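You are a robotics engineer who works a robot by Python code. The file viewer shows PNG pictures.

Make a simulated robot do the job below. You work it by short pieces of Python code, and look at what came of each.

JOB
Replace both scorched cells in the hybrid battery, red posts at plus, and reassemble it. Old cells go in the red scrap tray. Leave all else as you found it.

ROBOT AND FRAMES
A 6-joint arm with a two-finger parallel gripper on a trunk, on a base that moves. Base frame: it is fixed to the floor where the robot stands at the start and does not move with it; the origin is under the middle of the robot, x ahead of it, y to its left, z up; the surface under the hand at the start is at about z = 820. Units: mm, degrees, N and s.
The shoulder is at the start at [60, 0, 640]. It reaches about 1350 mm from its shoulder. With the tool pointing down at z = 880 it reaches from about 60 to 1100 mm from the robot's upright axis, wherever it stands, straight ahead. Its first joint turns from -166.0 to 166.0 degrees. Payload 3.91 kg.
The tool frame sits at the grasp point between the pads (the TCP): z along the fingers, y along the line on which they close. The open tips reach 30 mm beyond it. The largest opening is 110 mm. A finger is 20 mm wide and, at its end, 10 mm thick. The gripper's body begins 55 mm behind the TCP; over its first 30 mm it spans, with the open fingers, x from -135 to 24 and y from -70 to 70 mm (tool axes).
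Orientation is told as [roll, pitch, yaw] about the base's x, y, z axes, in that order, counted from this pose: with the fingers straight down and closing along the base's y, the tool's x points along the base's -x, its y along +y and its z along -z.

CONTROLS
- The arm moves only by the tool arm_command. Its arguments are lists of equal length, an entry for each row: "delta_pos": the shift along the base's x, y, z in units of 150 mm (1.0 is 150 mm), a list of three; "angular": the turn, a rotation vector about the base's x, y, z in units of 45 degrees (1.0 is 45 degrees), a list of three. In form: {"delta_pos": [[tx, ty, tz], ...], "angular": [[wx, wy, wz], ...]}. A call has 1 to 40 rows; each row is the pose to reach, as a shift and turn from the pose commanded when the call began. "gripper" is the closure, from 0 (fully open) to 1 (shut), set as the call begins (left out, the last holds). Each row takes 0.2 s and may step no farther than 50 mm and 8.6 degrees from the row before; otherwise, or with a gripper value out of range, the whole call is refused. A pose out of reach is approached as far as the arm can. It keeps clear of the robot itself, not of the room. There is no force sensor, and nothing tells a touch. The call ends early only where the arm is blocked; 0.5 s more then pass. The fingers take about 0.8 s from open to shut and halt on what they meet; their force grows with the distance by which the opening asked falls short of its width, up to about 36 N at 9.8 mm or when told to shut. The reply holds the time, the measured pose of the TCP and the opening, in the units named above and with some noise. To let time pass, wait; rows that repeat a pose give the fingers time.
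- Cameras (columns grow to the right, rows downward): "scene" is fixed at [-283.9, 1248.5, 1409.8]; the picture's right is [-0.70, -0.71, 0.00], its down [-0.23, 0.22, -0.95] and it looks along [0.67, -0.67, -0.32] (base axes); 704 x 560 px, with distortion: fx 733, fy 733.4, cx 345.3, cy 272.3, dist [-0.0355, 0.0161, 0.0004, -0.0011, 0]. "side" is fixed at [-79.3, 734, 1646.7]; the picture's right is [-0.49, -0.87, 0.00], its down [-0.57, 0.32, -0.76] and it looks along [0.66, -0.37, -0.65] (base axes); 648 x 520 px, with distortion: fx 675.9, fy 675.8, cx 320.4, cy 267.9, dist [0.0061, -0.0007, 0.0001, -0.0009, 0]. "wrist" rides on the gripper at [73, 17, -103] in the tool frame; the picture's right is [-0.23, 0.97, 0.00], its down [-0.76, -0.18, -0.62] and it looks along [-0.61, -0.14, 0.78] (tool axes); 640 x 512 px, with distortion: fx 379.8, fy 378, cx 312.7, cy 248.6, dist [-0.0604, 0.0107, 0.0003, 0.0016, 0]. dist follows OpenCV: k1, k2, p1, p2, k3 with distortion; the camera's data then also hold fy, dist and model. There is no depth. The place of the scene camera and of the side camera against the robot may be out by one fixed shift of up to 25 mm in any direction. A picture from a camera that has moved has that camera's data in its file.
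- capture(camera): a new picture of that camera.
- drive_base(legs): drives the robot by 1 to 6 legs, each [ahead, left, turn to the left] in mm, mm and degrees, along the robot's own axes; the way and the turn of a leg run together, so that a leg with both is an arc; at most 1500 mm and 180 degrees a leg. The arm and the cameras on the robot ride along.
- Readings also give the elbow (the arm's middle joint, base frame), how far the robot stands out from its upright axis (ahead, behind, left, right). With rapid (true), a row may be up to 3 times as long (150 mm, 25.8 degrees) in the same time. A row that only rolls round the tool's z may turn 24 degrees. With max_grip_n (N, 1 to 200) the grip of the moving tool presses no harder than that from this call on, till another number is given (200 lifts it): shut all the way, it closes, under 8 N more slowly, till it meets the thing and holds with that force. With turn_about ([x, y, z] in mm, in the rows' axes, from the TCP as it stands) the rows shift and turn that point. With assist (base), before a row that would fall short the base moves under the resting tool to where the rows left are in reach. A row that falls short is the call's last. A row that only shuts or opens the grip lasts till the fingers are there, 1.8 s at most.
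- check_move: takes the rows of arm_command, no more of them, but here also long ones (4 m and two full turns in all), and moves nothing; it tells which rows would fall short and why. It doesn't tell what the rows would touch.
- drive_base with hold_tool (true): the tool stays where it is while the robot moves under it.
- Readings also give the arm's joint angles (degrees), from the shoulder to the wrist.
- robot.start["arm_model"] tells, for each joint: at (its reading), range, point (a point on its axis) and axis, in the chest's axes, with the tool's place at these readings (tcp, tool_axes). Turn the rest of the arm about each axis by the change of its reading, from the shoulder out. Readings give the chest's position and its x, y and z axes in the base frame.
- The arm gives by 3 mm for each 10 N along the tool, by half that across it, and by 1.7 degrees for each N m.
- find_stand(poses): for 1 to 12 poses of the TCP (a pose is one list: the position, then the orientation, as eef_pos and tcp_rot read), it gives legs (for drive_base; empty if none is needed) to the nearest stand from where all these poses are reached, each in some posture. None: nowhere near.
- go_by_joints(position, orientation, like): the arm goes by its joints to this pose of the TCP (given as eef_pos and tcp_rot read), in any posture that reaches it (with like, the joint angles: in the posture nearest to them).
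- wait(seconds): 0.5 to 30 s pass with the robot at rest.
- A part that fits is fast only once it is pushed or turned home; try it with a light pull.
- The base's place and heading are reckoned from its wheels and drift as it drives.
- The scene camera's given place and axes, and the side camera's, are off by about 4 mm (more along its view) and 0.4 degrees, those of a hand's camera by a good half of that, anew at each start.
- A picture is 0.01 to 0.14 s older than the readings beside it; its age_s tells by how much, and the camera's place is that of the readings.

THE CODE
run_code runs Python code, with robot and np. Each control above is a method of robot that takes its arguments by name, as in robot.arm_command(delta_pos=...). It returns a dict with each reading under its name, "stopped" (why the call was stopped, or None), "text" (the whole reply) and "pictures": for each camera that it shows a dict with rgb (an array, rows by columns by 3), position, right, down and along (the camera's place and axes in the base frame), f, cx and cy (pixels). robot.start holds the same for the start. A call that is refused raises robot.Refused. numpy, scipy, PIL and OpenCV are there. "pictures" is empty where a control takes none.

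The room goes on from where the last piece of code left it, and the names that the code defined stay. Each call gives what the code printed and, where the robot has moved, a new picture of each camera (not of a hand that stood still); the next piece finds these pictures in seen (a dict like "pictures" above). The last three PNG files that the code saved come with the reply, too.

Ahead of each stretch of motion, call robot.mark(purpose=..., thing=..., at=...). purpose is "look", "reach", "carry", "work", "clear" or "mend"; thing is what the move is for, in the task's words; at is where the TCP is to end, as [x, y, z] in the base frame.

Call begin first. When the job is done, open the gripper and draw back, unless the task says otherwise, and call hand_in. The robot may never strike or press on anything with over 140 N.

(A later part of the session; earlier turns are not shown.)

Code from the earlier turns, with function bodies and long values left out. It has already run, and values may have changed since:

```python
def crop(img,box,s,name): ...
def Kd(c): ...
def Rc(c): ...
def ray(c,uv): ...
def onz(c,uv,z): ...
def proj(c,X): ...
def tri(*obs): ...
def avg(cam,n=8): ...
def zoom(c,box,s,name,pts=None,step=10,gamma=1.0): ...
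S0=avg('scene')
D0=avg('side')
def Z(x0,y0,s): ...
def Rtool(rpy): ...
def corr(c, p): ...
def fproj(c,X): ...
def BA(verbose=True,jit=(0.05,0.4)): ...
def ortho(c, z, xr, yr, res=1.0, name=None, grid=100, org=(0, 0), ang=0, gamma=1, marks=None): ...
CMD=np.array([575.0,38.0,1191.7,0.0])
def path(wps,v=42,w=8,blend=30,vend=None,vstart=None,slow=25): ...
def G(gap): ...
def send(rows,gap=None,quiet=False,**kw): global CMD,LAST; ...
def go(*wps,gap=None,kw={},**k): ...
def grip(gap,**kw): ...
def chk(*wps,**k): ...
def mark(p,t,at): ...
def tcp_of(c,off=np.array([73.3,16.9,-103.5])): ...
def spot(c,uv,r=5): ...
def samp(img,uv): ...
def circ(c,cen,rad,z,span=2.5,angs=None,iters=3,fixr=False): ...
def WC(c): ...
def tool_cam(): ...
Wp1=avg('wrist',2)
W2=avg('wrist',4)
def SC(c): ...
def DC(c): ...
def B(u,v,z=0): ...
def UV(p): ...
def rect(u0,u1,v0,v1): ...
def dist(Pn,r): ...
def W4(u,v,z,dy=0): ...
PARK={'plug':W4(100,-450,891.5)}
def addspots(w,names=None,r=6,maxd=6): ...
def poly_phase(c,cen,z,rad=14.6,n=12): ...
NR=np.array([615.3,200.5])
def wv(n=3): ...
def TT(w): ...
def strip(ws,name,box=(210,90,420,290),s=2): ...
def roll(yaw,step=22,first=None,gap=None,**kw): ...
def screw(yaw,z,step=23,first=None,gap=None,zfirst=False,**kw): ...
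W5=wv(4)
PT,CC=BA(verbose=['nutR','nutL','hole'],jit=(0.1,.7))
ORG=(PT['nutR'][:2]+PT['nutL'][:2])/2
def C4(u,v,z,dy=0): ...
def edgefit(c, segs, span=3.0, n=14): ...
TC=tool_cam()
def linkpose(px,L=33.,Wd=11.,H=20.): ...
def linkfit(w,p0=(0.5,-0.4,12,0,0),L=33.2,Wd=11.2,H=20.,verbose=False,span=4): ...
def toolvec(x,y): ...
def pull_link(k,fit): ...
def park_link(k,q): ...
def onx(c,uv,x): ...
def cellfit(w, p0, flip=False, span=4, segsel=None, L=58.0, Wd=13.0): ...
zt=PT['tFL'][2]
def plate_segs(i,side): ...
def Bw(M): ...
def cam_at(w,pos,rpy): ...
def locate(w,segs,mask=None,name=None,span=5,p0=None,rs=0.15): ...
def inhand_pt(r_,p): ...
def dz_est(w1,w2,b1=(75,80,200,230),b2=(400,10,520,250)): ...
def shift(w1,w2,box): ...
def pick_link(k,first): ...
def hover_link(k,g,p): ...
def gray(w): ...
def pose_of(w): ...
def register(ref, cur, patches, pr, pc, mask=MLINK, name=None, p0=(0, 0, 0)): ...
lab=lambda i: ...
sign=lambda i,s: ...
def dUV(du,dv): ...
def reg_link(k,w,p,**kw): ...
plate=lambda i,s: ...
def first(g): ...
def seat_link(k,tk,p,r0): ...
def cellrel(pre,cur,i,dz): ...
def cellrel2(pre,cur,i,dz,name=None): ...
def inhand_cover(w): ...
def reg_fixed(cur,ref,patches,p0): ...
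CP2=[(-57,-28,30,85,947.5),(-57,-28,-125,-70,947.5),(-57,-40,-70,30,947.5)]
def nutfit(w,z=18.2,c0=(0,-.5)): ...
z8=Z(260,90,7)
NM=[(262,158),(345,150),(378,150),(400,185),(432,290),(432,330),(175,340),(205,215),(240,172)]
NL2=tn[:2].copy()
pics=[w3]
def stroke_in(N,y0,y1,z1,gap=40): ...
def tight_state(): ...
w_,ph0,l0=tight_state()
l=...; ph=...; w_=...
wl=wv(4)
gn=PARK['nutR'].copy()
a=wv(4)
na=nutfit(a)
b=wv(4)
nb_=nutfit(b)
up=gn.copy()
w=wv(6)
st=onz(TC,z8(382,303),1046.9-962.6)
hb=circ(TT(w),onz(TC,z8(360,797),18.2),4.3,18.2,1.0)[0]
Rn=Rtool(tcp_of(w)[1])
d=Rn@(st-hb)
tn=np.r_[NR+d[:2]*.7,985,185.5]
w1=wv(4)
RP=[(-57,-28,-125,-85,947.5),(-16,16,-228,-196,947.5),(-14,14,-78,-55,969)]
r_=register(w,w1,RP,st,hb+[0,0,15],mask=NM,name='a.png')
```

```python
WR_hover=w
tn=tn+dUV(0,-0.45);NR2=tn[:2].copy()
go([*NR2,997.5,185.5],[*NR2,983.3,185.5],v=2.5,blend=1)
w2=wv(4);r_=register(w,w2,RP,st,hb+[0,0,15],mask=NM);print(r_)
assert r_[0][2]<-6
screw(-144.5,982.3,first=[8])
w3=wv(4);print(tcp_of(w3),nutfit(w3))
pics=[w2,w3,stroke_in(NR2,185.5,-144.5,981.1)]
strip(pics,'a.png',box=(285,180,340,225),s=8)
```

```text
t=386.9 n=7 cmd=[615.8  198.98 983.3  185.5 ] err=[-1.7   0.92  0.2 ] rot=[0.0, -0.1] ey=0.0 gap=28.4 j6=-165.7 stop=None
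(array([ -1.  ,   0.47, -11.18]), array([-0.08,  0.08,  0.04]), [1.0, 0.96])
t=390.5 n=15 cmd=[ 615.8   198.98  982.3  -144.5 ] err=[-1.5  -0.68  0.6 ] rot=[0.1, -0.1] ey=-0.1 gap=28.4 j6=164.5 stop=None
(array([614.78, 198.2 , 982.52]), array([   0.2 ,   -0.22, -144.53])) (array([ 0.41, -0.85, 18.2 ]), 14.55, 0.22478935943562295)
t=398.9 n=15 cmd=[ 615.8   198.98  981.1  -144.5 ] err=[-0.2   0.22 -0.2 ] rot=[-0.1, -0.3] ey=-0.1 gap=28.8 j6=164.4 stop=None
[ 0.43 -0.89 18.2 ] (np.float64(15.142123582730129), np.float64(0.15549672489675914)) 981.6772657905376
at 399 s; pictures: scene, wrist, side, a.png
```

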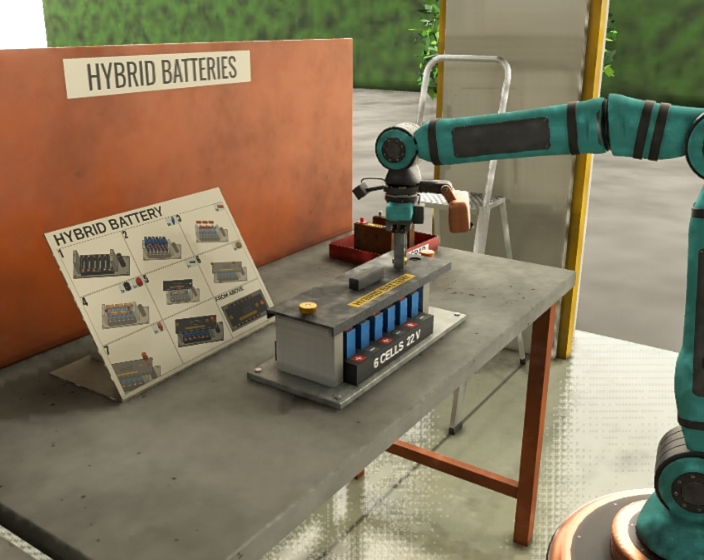

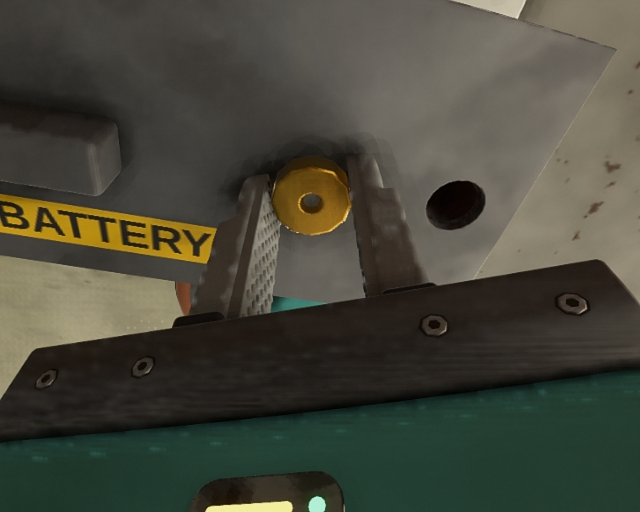

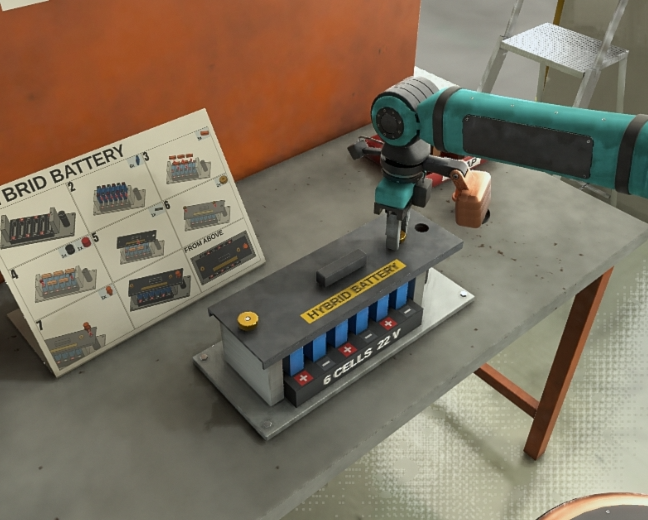

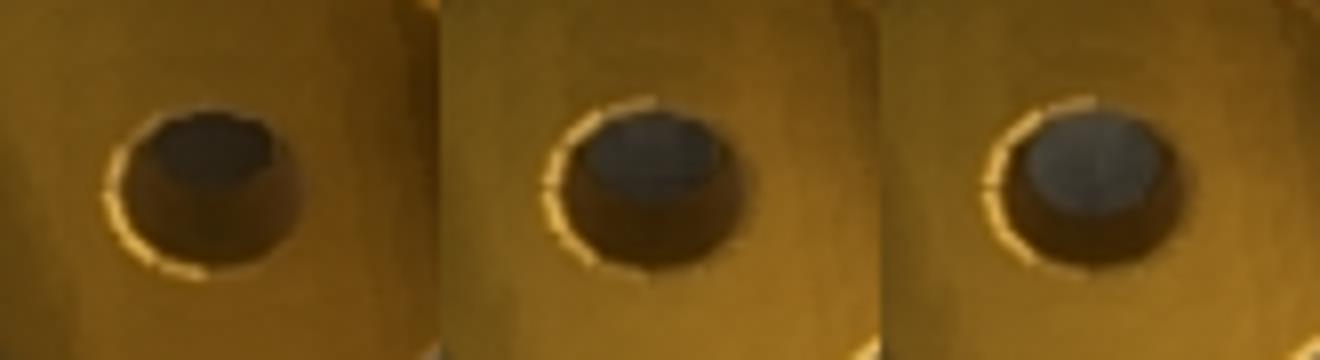

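```python
pics=[stroke_in(NR2,185.5,-144.5,979.9),stroke_in(NR2,185.5,-144.5,979.3)]
send([CMD],40,quiet=True);roll(65.5,step=23,first=[12],quiet=True);grip(0,quiet=True)
w_,ph0,l0=tight_state()
ys=[55.5,35.5,15.5,-4.5,-24.5,-40,-52,-60,-66,-72,-78,-83]
send([[*CMD[:3],y] for y in ys],quiet=True);w_,ph,l=tight_state()
while CMD[3]>-140 and abs((ph-ph0+15)%30-15)<4 and l<1.0:
    roll(max(CMD[3]-10,-144),step=5,quiet=True);w_,ph,l=tight_state()
strip(pics+[w_],'a.png',box=(270,145,355,245),s=5)
```

```text
t=407.4 n=15 cmd=[ 615.8   198.98  979.9  -144.5 ] err=[-1.3   0.32  0.  ] rot=[0.2, -0.1] ey=-0.1 gap=28.6 j6=164.5 stop=None
[-0.5  -0.95 18.2 ] (np.float64(13.949070286811532), np.float64(0.19804299219603097)) 979.0097702168837
t=416.8 n=15 cmd=[ 615.8   198.98  979.3  -144.5 ] err=[-0.8  -0.58 -0.8 ] rot=[-0.1, -0.1] ey=0.2 gap=28.4 j6=164.0 stop=None
[-0.23 -0.88 18.2 ] (np.float64(13.977527719125762), np.float64(0.22788957687600897)) 978.428558878451
yaw 65.5 lag 0.2 0.22 phase [13.88  0.18] gap 28.7 [-1.15 -0.93]
yaw -83.0 lag 0.5 0.53 phase [7.01 0.21] gap 28.8 [-0.25 -0.75]
at 424 s; pictures: scene, wrist, side, a.png
```

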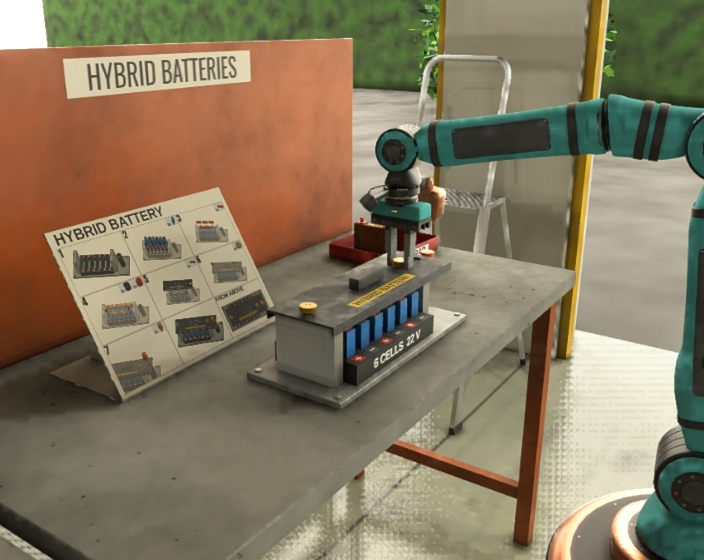

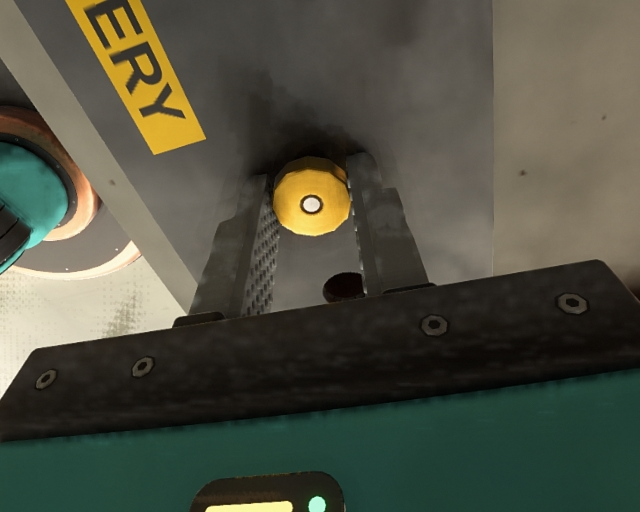

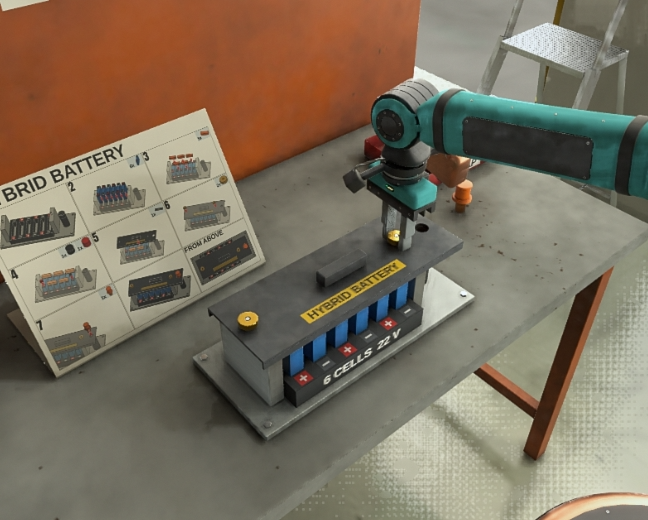

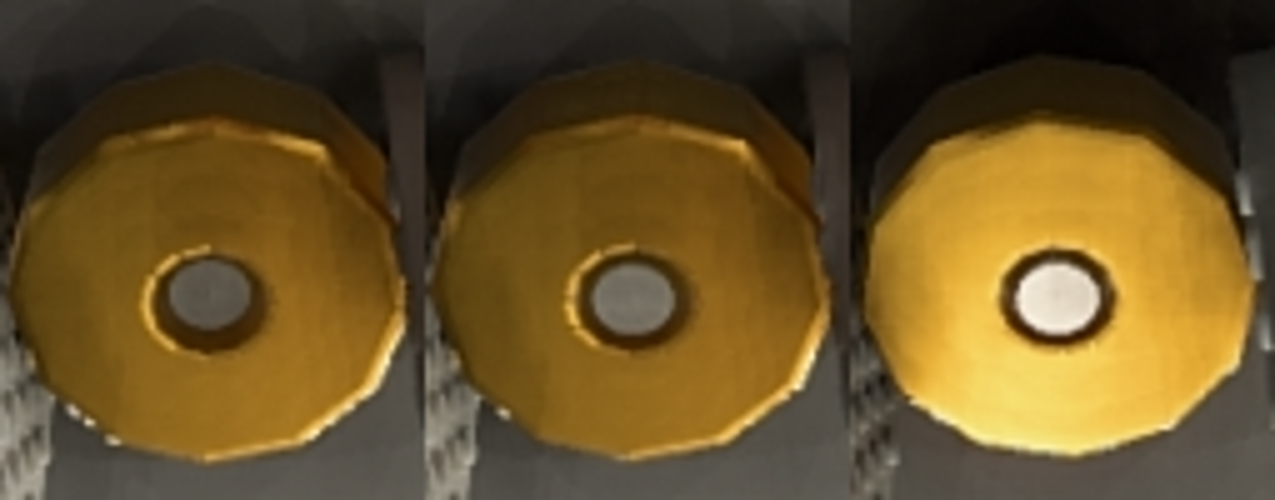

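```python
roll(-88,step=5,quiet=True);w_,ph,l=tight_state()
assert abs(ph-2)<2.5 or abs(ph-32)<2.5
mark('clear','right cover nut',[*NR2,1030])
grip(52)
gp=PARK['plug'].copy();gp[2]=891.0
mark('reach','service plug',gp)
up=CMD.copy();up[2]=1022
go(up,gp+[0,0,125,-6],gp+[0,0,62,0],blend=[25,40],vstart=10,slow=10,vend=9,w=8.4)
a=wv(5);print(tcp_of(a))
zt=CMD[2]+.5-886.5
print(circ(TT(a),(0,0),17,zt,4),circ(TT(a),(0,0),17,zt,4,fixr=True))
zoom(a,(240,70,400,230),5,'a.png')
```

```text
yaw -88.0 lag 0.7 0.66 phase [5.42 0.26] gap 28.8 [-0.27 -0.71]
Traceback (most recent call last):
  File "code93", line 3, in <module>
    assert abs(ph-2)<2.5 or abs(ph-32)<2.5
           ^^^^^^^^^^^^^^^^^^^^^^^^^^^^^^^
AssertionError
at 425 s; pictures: scene, wrist, side
```

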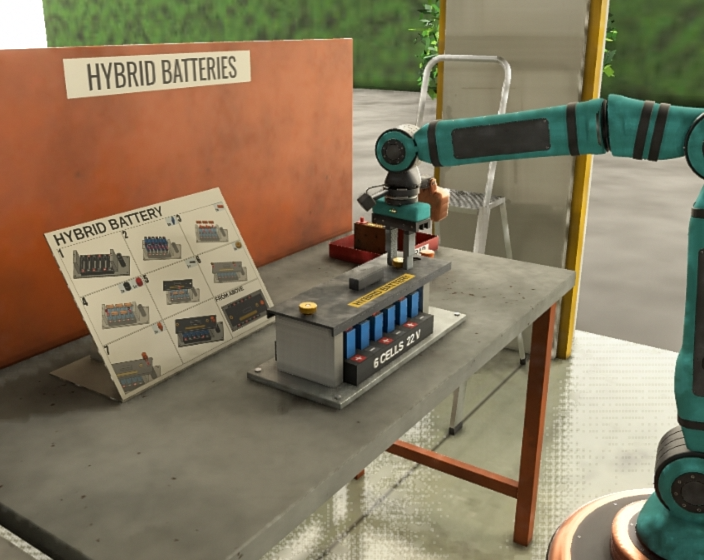

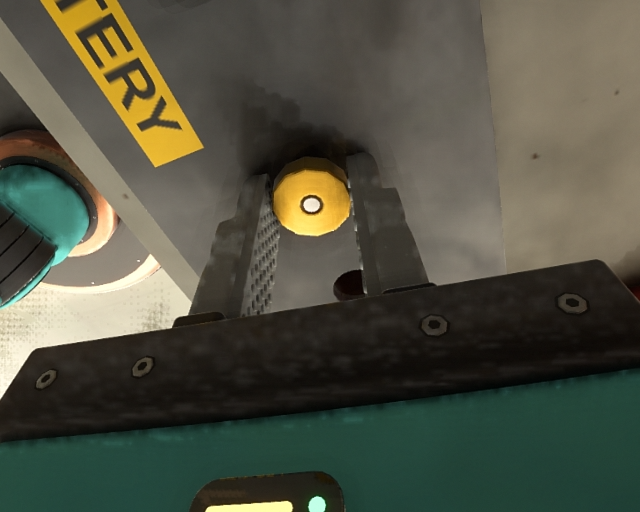

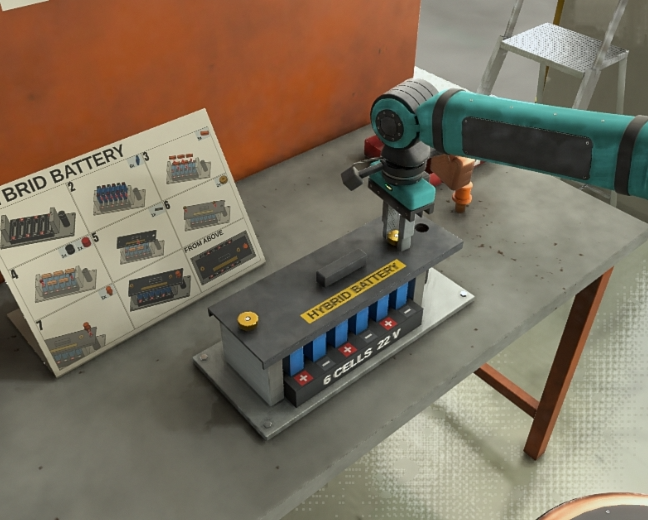

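```python
for i in range(4):
    php=ph
    roll(CMD[3]-8,step=4,quiet=True);w_,ph,l=tight_state()
    slip=(php-ph+10)%30-10;print('slip',slip)
    if slip>6.3: break
```

```text
yaw -96.0 lag 0.7 0.61 phase [27.84  0.13] gap 29.1 [ 0.13 -0.76]
slip 7.5807610234163505
at 426 s; pictures: scene, wrist, side
```

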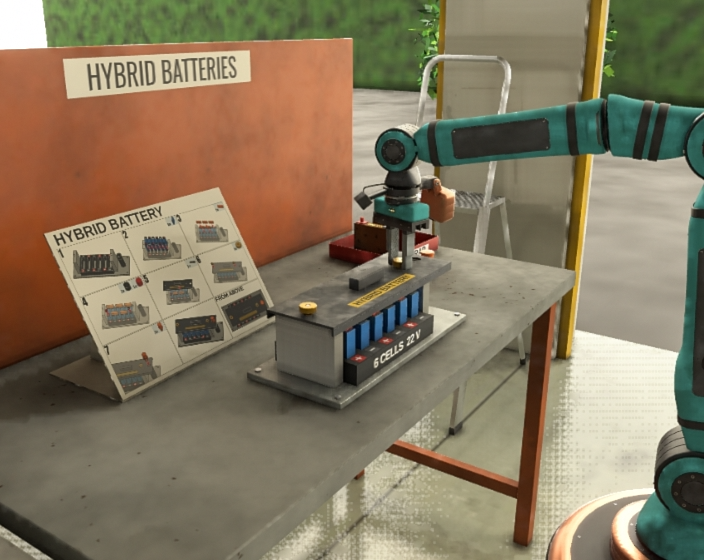

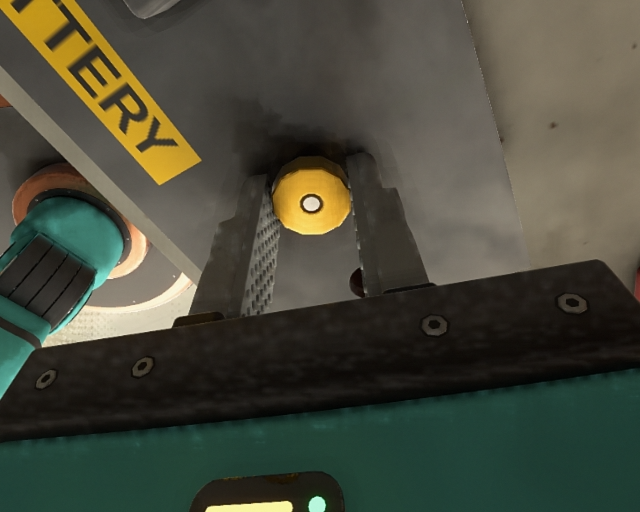

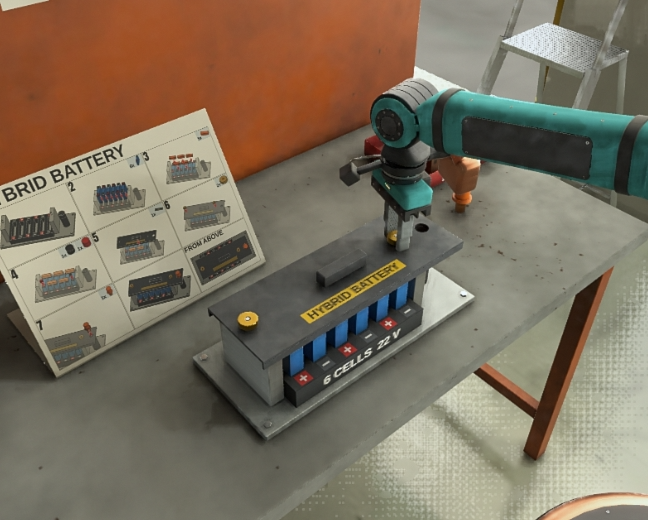

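```python
mark('clear','right cover nut',[*NR2,1030])
grip(52)
gp=PARK['plug'].copy();gp[2]=891.0
mark('reach','service plug',gp)
up=CMD.copy();up[2]=1022
go(up,gp+[0,0,125,-6],gp+[0,0,45,0],blend=[25,40],vstart=10,slow=10,vend=9,w=8.4)
a=wv(5);print(tcp_of(a))
zt=CMD[2]+.5-886.5
print(circ(TT(a),(0,0),17,zt,4),circ(TT(a),(0,0),17,zt,4,fixr=True))
zoom(a,(240,70,400,230),5,'a.png')
```

```text
t=427.3 n=1 cmd=[615.8  198.98 979.3  -96.  ] err=[-2.1  -0.78  0.9 ] rot=[0.2, 0.0] ey=0.0 gap=52.1 j6=115.7 stop=None
t=432.2 n=18 cmd=[766.8  -76.67 936.    10.5 ] err=[-1.3   0.07  1.1 ] rot=[0.0, 0.3] ey=-0.1 gap=52.1 j6=-16.6 stop=None
(array([767.88, -76.54, 937.28]), array([ 0.24,  0.28, 10.41]))
(array([ 1.44, -0.37, 50.  ]), np.float64(16.57636489932301), 0.13804754626405646) (array([ 1.99, -0.28, 50.  ]), 17, 0.33729486703201594)
at 432 s; pictures: scene, wrist, side, a.png
```

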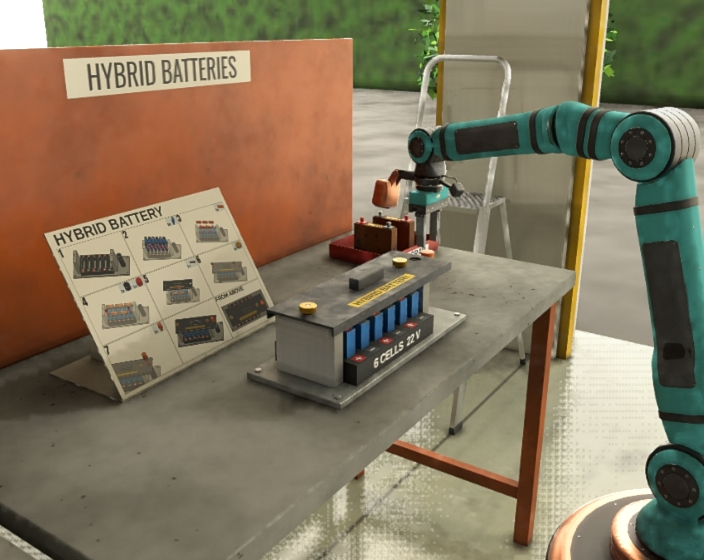

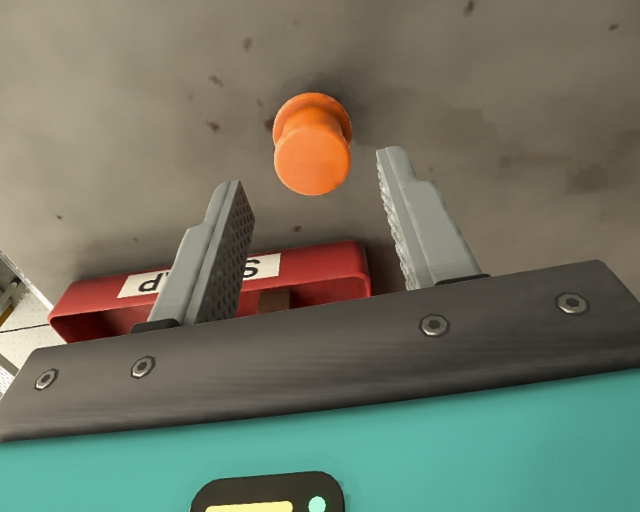

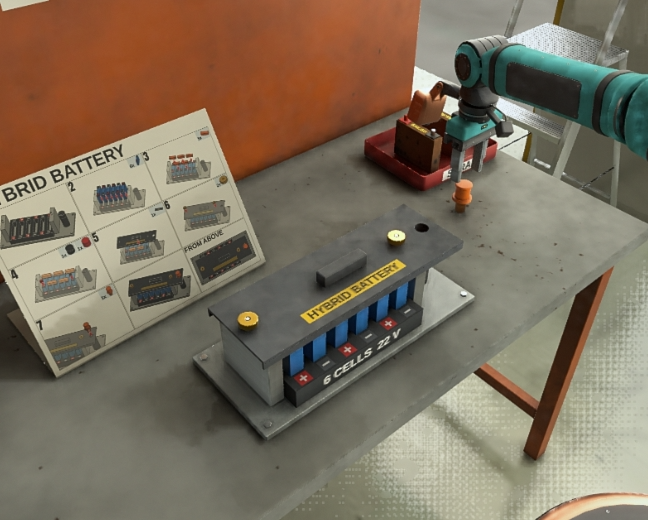

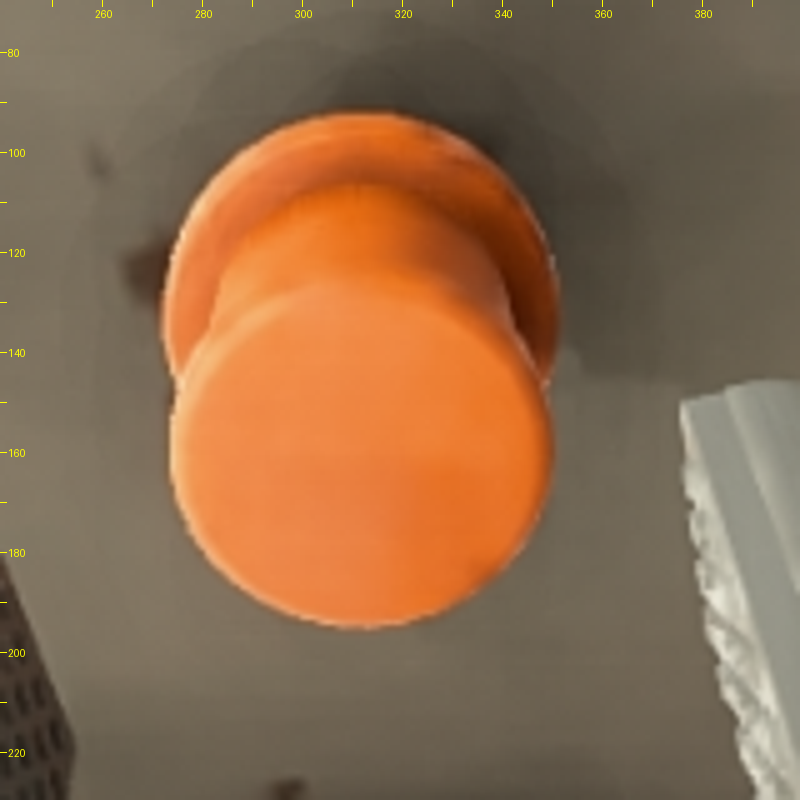

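```python
go(gp,vend=8,slow=8)
grip(0);b=wv(4)
def plugfit(w):
    t=TT(w);return circ(t,(1,0),17,5.5,angs=range(120,241,4),fixr=True)[0][:2],circ(t,(1,0),20,38,angs=range(-50,51,4),fixr=True)[0][:2]
print(plugfit(b),'ref',plugfit(Wp1),plugfit(W2))
tp=np.array([625.43+1.0,139.05,989,10.5])
mark('carry','service plug',tp)
up=gp.copy();up[2]=1062
go(up,tp+[0,0,85,0],tp+[0,0,68,0],blend=[80,14],vstart=10,slow=6,vend=8)
w=wv(6);print(plugfit(w),tcp_of(w))
for x,zz in((W2,1061.0),(w,CMD[2]+.6)):
    print(circ(TT(x),(0,0),12.45,zz-947.5,2.5,angs=range(-110,111,5)))
strip([W2,w],'a.png',box=(240,80,390,270),s=4)
```

```text
t=433.5 n=4 cmd=[766.8  -76.67 891.    10.5 ] err=[-1.6  -0.33  0.3 ] rot=[0.0, 0.3] ey=-0.1 gap=52.1 j6=-16.7 stop=None
t=434.0 n=1 cmd=[766.8  -76.67 891.    10.5 ] err=[-1.5   0.17  0.4 ] rot=[-0.1, 0.2] ey=-0.1 gap=32.7 j6=-16.6 stop=None
(array([ 0.82, -0.61]), array([0.92, 0.09])) ref (array([ 1.68, -0.46]), array([ 1.54, -0.01])) (array([ 1.63, -0.63]), array([0.81, 0.13]))
t=437.8 n=13 cmd=[ 626.43  139.05 1057.     10.5 ] err=[-3.53  0.15 -0.1 ] rot=[-0.1, 0.3] ey=-0.1 gap=32.7 j6=3.4 stop=None
(array([ 0.81, -0.66]), array([0.91, 0.11])) (array([ 624.34,  139.38, 1057.86]), array([ 0.13,  0.32, 10.43]))
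(array([ -2.07,  -1.3 , 113.5 ]), np.float64(12.425535443300928), 0.06882918250772718)
(array([ -2.46,  -2.06, 110.1 ]), np.float64(12.416442420842964), 0.1219472457570081)
at 438 s; pictures: scene, wrist, side, a.png
```

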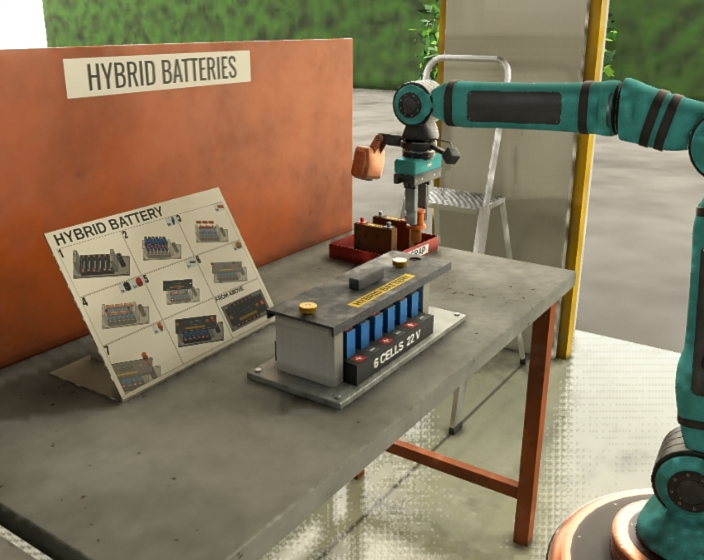

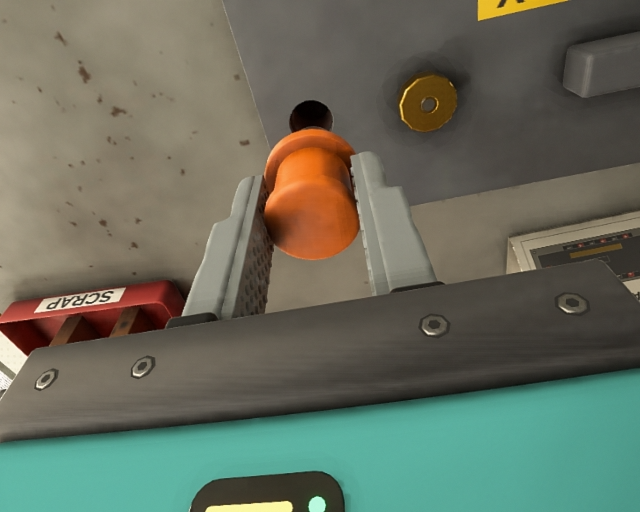

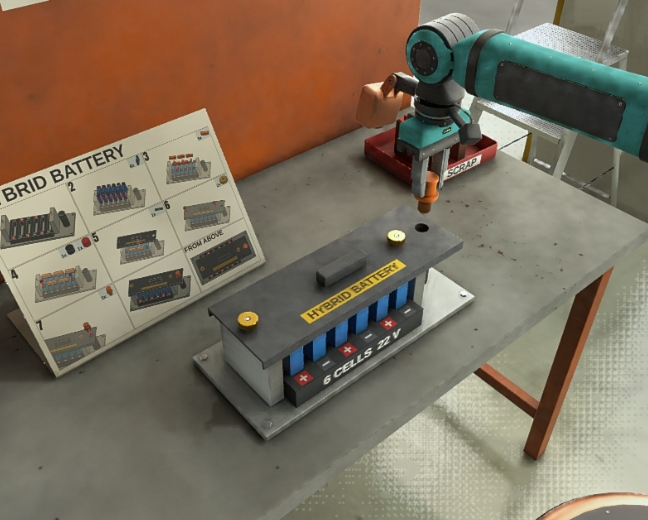

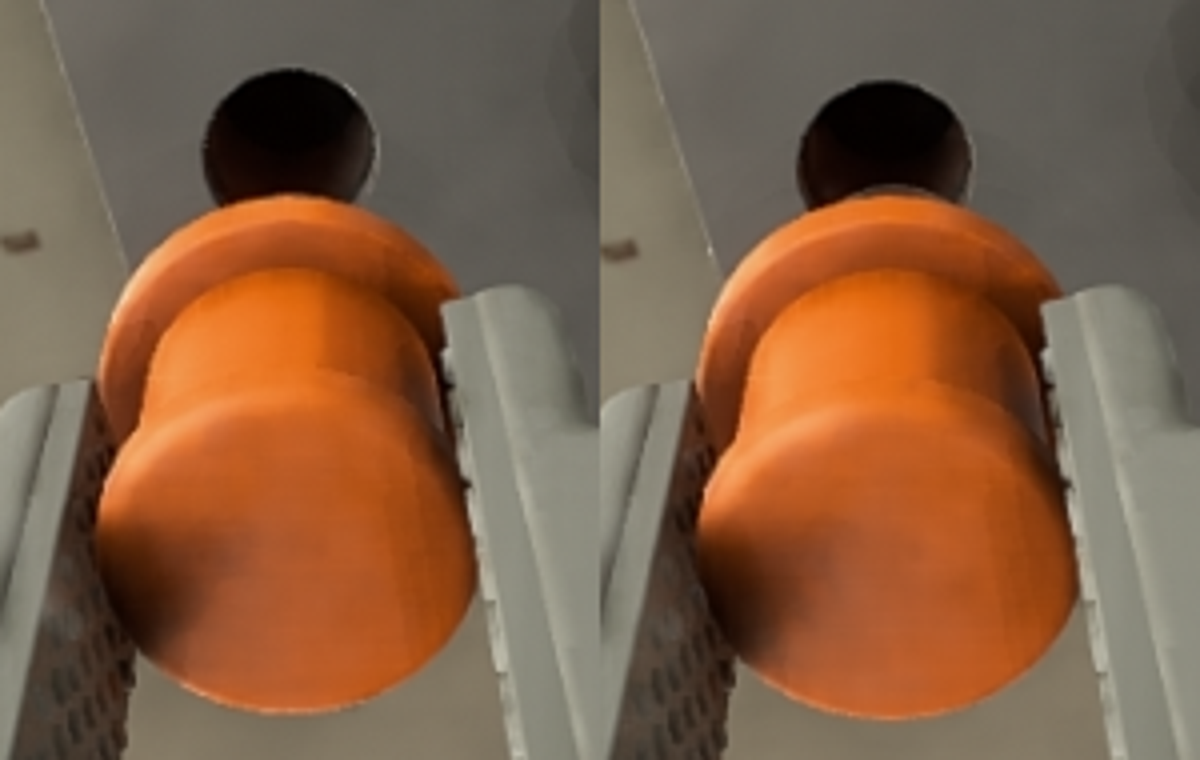

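```python
Wp1['cmd']=np.array([625.43,139.05,989,10.5]);W2['cmd']=np.array([625.43,139.05,1060,10.5])
PM=[(258,150),(275,122),(345,122),(380,148),(408,185),(445,290),(445,330),(160,340),(200,215),(235,172)]
PP=[(-45,-26,-128,-95,947.5),(-9,9,-159,-141,962.4),(-60,0,-246,-232,947.5),(40,76,-246,-225,947.5),(62,78,-175,-120,947.5)]
pr=np.array([0,-.4,70.]);pc=np.array([-.45,-.4,69.5])
for n,x in(('after removal',W2),('now',w)):
    print(n,register(Wp1,x,PP[:2],pr,pc if n=='now' else pr,mask=PM),register(Wp1,x,PP[:3],pr,pc if n=='now' else pr,mask=PM,name='a.png'))
Rn=Rtool(tcp_of(w)[1]);print('direct',UV(np.r_[ORG,0]+Rn@(np.array([-2.46,-2.06,110.1])-[-.3,-.4,70])))
```

```text
after removal (array([-2.03,  0.3 , 68.74]), array([-0.08, -0.01, -0.07]), [0.99, 0.82]) (array([-2.26,  0.26, 68.86]), array([-0.06, -0.02, -0.2 ]), [0.99, 0.82, 0.77])
now (array([-2.61,  0.13, 68.68]), array([-0.03,  0.4 , -0.32]), [0.99, 0.81]) (array([-1.73,  0.7 , 66.06]), array([ 0.17,  0.5 , -0.19]), [0.97, 0.8, 0.77])
direct [  1.94  -1.57 -40.12]
at 438 s; pictures: a.png
```

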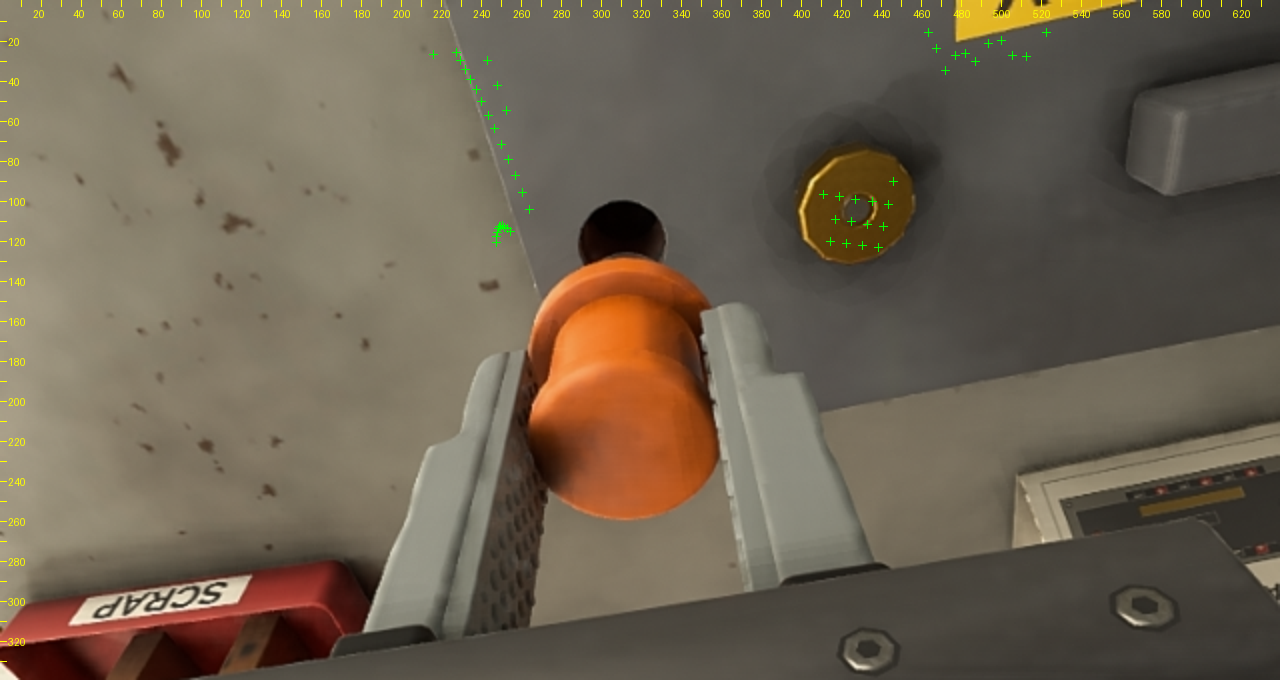

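```python
tp=tp+dUV(1.2,-0.8)
mark('work','service plug',tp)
go(tp+[0,0,36,0],v=14,vend=5,slow=4)
w1=wv(5)
d1=register(w,w1,PP[:3],np.array([-2.46,-2.06,110.1]),[-.3,-.4,70],mask=PM);d2=register(Wp1,w1,PP[:3],pr,pc,mask=PM);print(d1,d2)
e=(d1[0][:2]+d2[0][:2]+[.5,-.3])/2;print(e)
assert np.abs(e).max()<2
tp=tp+dUV(-e[0]*.7,-e[1]*.7)
go(tp+[0,0,32,0],tp+[0,0,17,0],v=2.5,blend=1)
w2=wv(4);print(register(Wp1,w2,PP[:3],pr,pc,mask=PM),plugfit(w2),tcp_of(w2))
```

```text
t=439.0 n=4 cmd=[ 627.76  138.48 1025.     10.5 ] err=[-0.66  0.02 -0.1 ] rot=[-0.1, 0.3] ey=-0.1 gap=32.7 j6=3.4 stop=None
(array([0.25, 1.01, 8.13]), array([ 0.03, -0.02,  0.12]), [1.0, 0.92, 0.86]) (array([ 0.4 ,  0.3 , 34.32]), array([ 0.18,  0.4 , -0.09]), [0.97, 0.79, 0.88])
[0.58 0.5 ]
t=441.0 n=8 cmd=[ 627.42  138.06 1006.     10.5 ] err=[-3.22 -0.56  1.2 ] rot=[0.1, 0.5] ey=-0.1 gap=32.7 j6=3.3 stop=None
(array([-0.52, -0.15, 17.34]), array([ 0.31,  0.32, -0.  ]), [0.99, 0.85, 0.94]) (array([ 0.68, -0.46]), array([0.72, 0.08])) (array([ 625.99,  138.37, 1008.59]), array([ 0.25,  0.26, 10.4 ]))
at 441 s; pictures: scene, wrist, side
```

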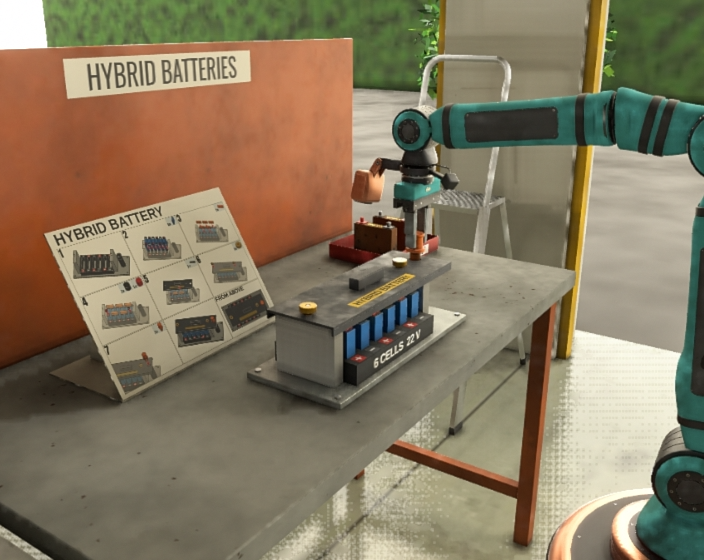

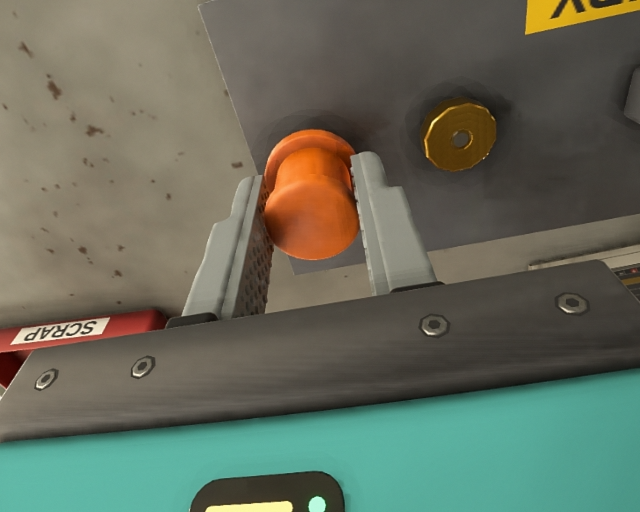

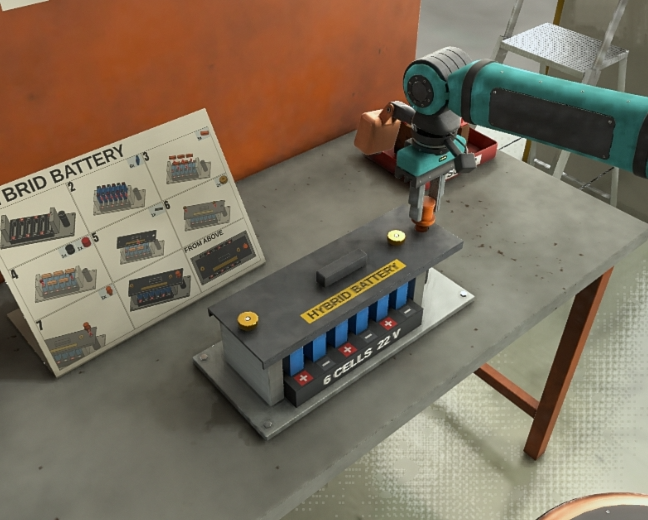

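```python
go(tp,v=2.6)
w3=wv(4);print(register(Wp1,w3,PP[:3],pr,pc,mask=PM),plugfit(w3))
go(tp-[0,0,7.5,0],v=2.6)
w4=wv(4);print(register(Wp1,w4,PP[:3],pr,pc,mask=PM,p0=(0,0,7)),plugfit(w4))
Sx=avg('scene',8);zoom(Sx,(385,225,445,275),12,'a.png');zoom(S0,(385,225,445,275),12,'b.png')
strip([Wp1,w3,w4],'c.png',box=(230,100,530,290),s=1)
```

```text
t=442.9 n=7 cmd=[627.42 138.06 989.    10.5 ] err=[-1.52 -0.96  5.5 ] rot=[0.1, 0.2] ey=-0.1 gap=32.7 j6=3.3 stop=None
(array([0.32, 0.04, 3.37]), array([ 0.25,  0.29, -0.01]), [0.99, 0.86, 0.98]) (array([ 0.83, -0.4 ]), array([1.06, 0.08]))
t=443.6 n=3 cmd=[627.42 138.06 981.5   10.5 ] err=[-1.62 -1.16  8.4 ] rot=[0.1, 0.0] ey=-0.1 gap=32.7 j6=3.2 stop=None
(array([ 0.47,  0.14, -1.07]), array([0.39, 0.04, 0.09]), [0.99, 0.87, 0.99]) (array([ 0.78, -0.4 ]), array([1.05, 0.06]))
at 444 s; pictures: scene, wrist, side, a.png, b.png, c.png
```

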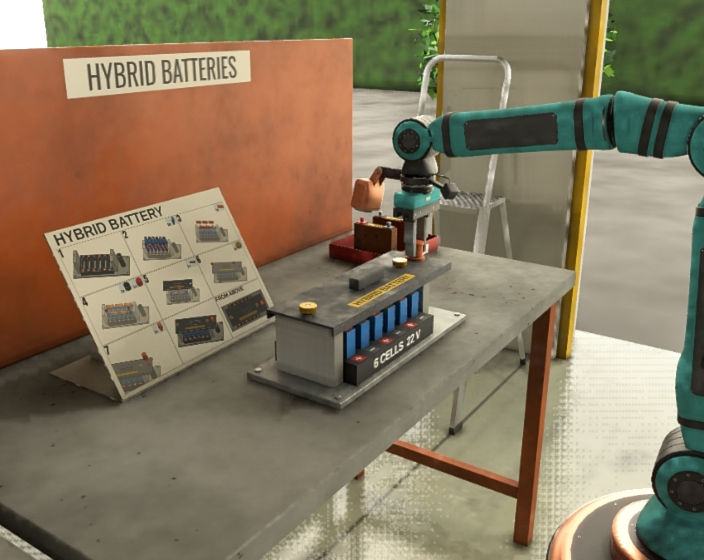

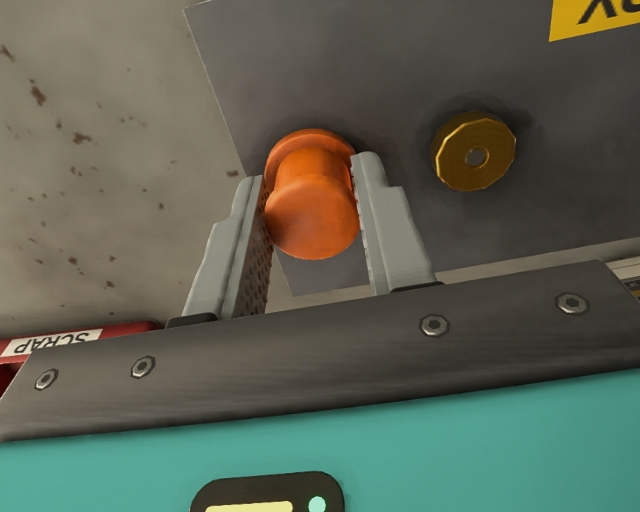

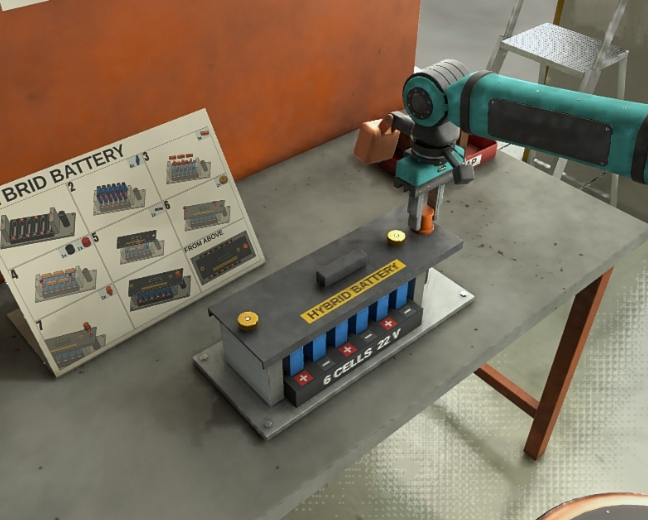

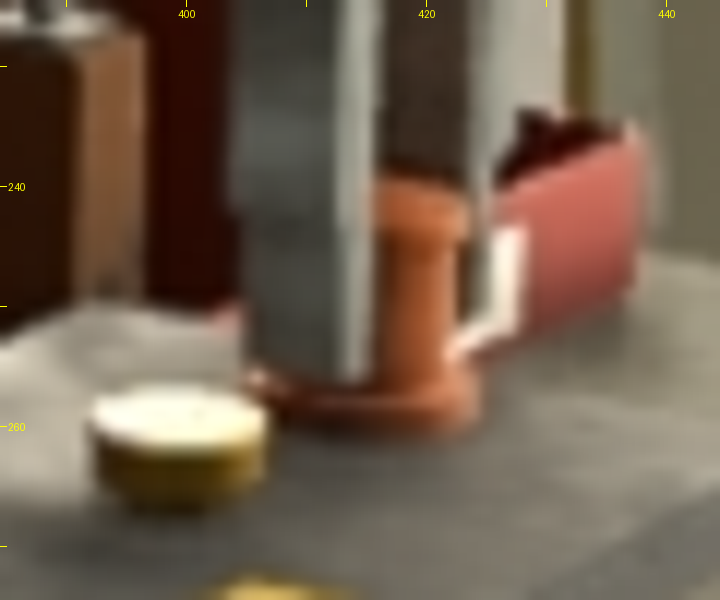

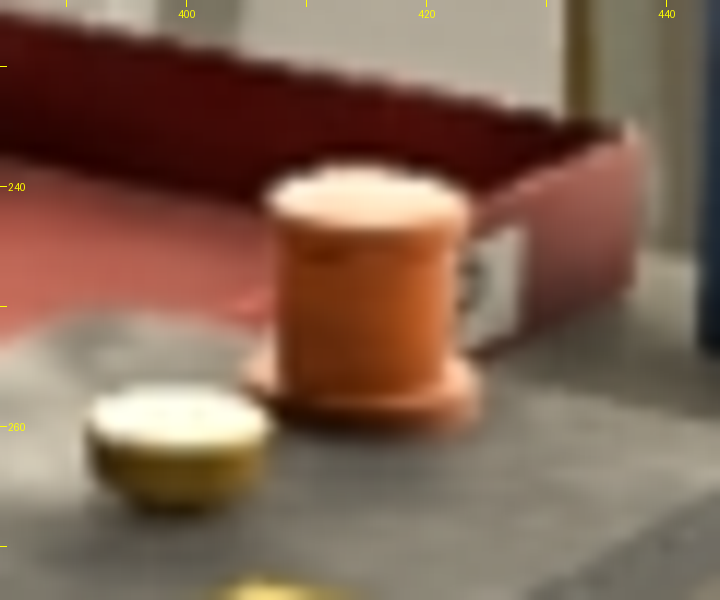

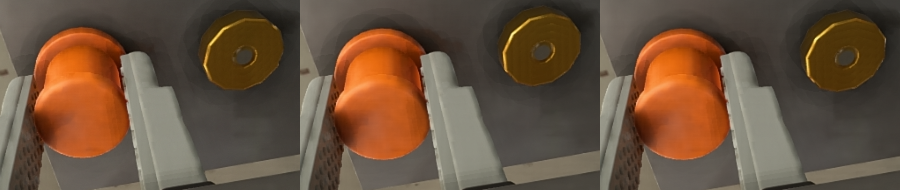

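```python
go(tp-[0,0,9.5,0])
w5=wv(4);print(register(Wp1,w5,PP[:3],pr,pc,mask=PM,p0=(0,0,9)),plugfit(w5),shift(w4,w5,(425,100,530,200)))
go(tp+[0,0,1.3,0],v=4)
w6=wv(4);print(register(Wp1,w6,PP[:3],pr,pc,mask=PM,p0=(0,0,-1)),plugfit(w6),shift(w5,w6,(425,100,530,200)))
```

```text
t=444.1 n=1 cmd=[627.42 138.06 979.5   10.5 ] err=[-1.82 -1.06 10.3 ] rot=[0.0, -0.2] ey=-0.1 gap=32.7 j6=3.3 stop=None
(array([ 0.55,  0.09, -1.01]), array([ 0.16, -0.24,  0.12]), [0.99, 0.88, 0.98]) (array([ 0.78, -0.41]), array([1.03, 0.07])) (array([0.02, 0.65]), 0.984)
t=444.9 n=3 cmd=[627.42 138.06 990.3   10.5 ] err=[-1.72 -0.96 -0.5 ] rot=[-0.1, -0.1] ey=-0.1 gap=32.7 j6=3.4 stop=None
(array([ 0.39,  0.11, -1.11]), array([0.19, 0.03, 0.06]), [0.99, 0.89, 0.98]) (array([ 0.77, -0.4 ]), array([1.02, 0.07])) (array([-0.14, -0.2 ]), 0.987)
at 445 s; pictures: scene, wrist, side
```

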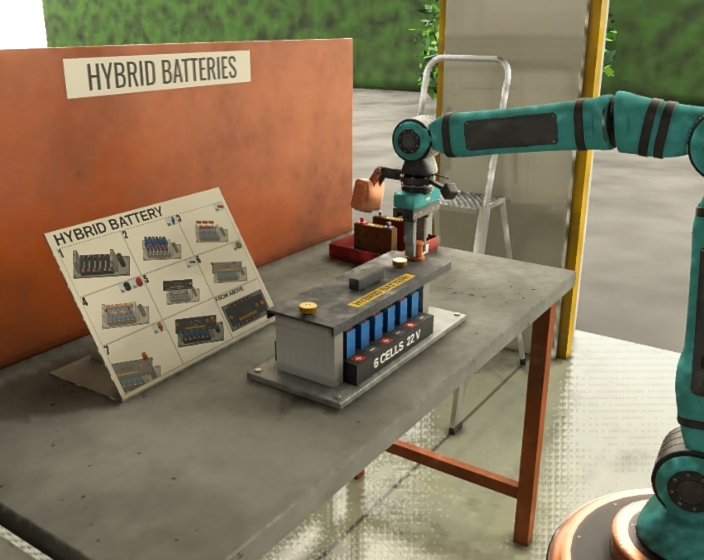

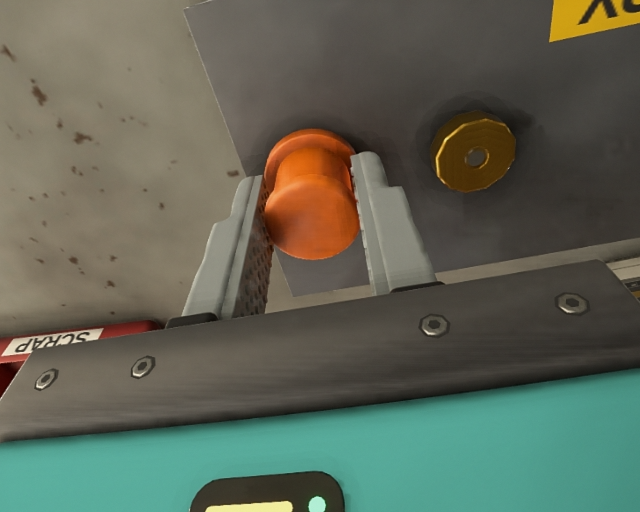

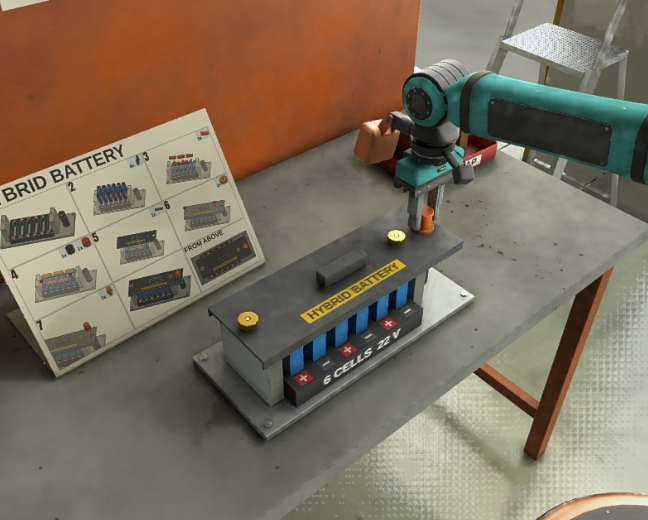

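```python
home=[575,38,1191.7,0]
mark('clear','service plug',home)
grip(54)
go(tp+[0,0,40,0],vstart=12)
go(home,gap=110)
Sf=avg('scene',10);Df=avg('side',10)
print('cover',reg_fixed((Sf,Df),(S0,D0),[CP2[:2],CP2[:2]],(0,0,0,0,0)))
for n,X in(('plug',B(0,-212,975)),('nutR',B(0,-150,958)),('nutL',B(0,150,958)),('tray',B(190,-560,840)),('sheet',B(260,100,870))):
    out=[]
    for c0,c1,f_ in((S0,Sf,SC),(D0,Df,DC)):
        q=fproj(f_(c0),X)[0];out.append(np.round(shift(c0,c1,(int(q[0])-9,int(q[1])-7,int(q[0])+9,int(q[1])+7))[0],2))
    print(n,out)
zoom(Df,(180,90,520,450),3,'a.png');zoom(Sf,(240,205,490,415),5,'b.png')
```

```text
t=445.4 n=1 cmd=[627.42 138.06 990.3   10.5 ] err=[-2.02 -0.56  0.4 ] rot=[-0.1, 0.0] ey=-0.1 gap=54.4 j6=3.4 stop=None
t=446.5 n=3 cmd=[ 627.42  138.06 1029.     10.5 ] err=[-1.62 -1.26 -1.1 ] rot=[-0.1, 0.0] ey=-0.1 gap=54.4 j6=3.3 stop=None
t=448.6 n=7 cmd=[ 575.    38.  1191.7    0. ] err=[-1.3 -1.  -0.5] rot=[0.2, 0.1] ey=-0.1 gap=109.6 j6=4.1 stop=None
cover (array([ 0.51, -0.41, -0.06,  0.02,  0.01]), [0.99, 0.98, 1.0, 1.0])
plug [array([-0.08,  0.33]), array([0.5, 0.2])]
nutR [array([-0.21, -0.08]), array([-0.16,  0.18])]
nutL [array([-0.32,  0.07]), array([0.12, 0.21])]
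tray [array([0.22, 0.67]), array([-1.1 ,  1.53])]
sheet [array([0.  , 0.17]), array([0.21, 0.01])]
at 449 s; pictures: scene, wrist, side, a.png, b.png
```

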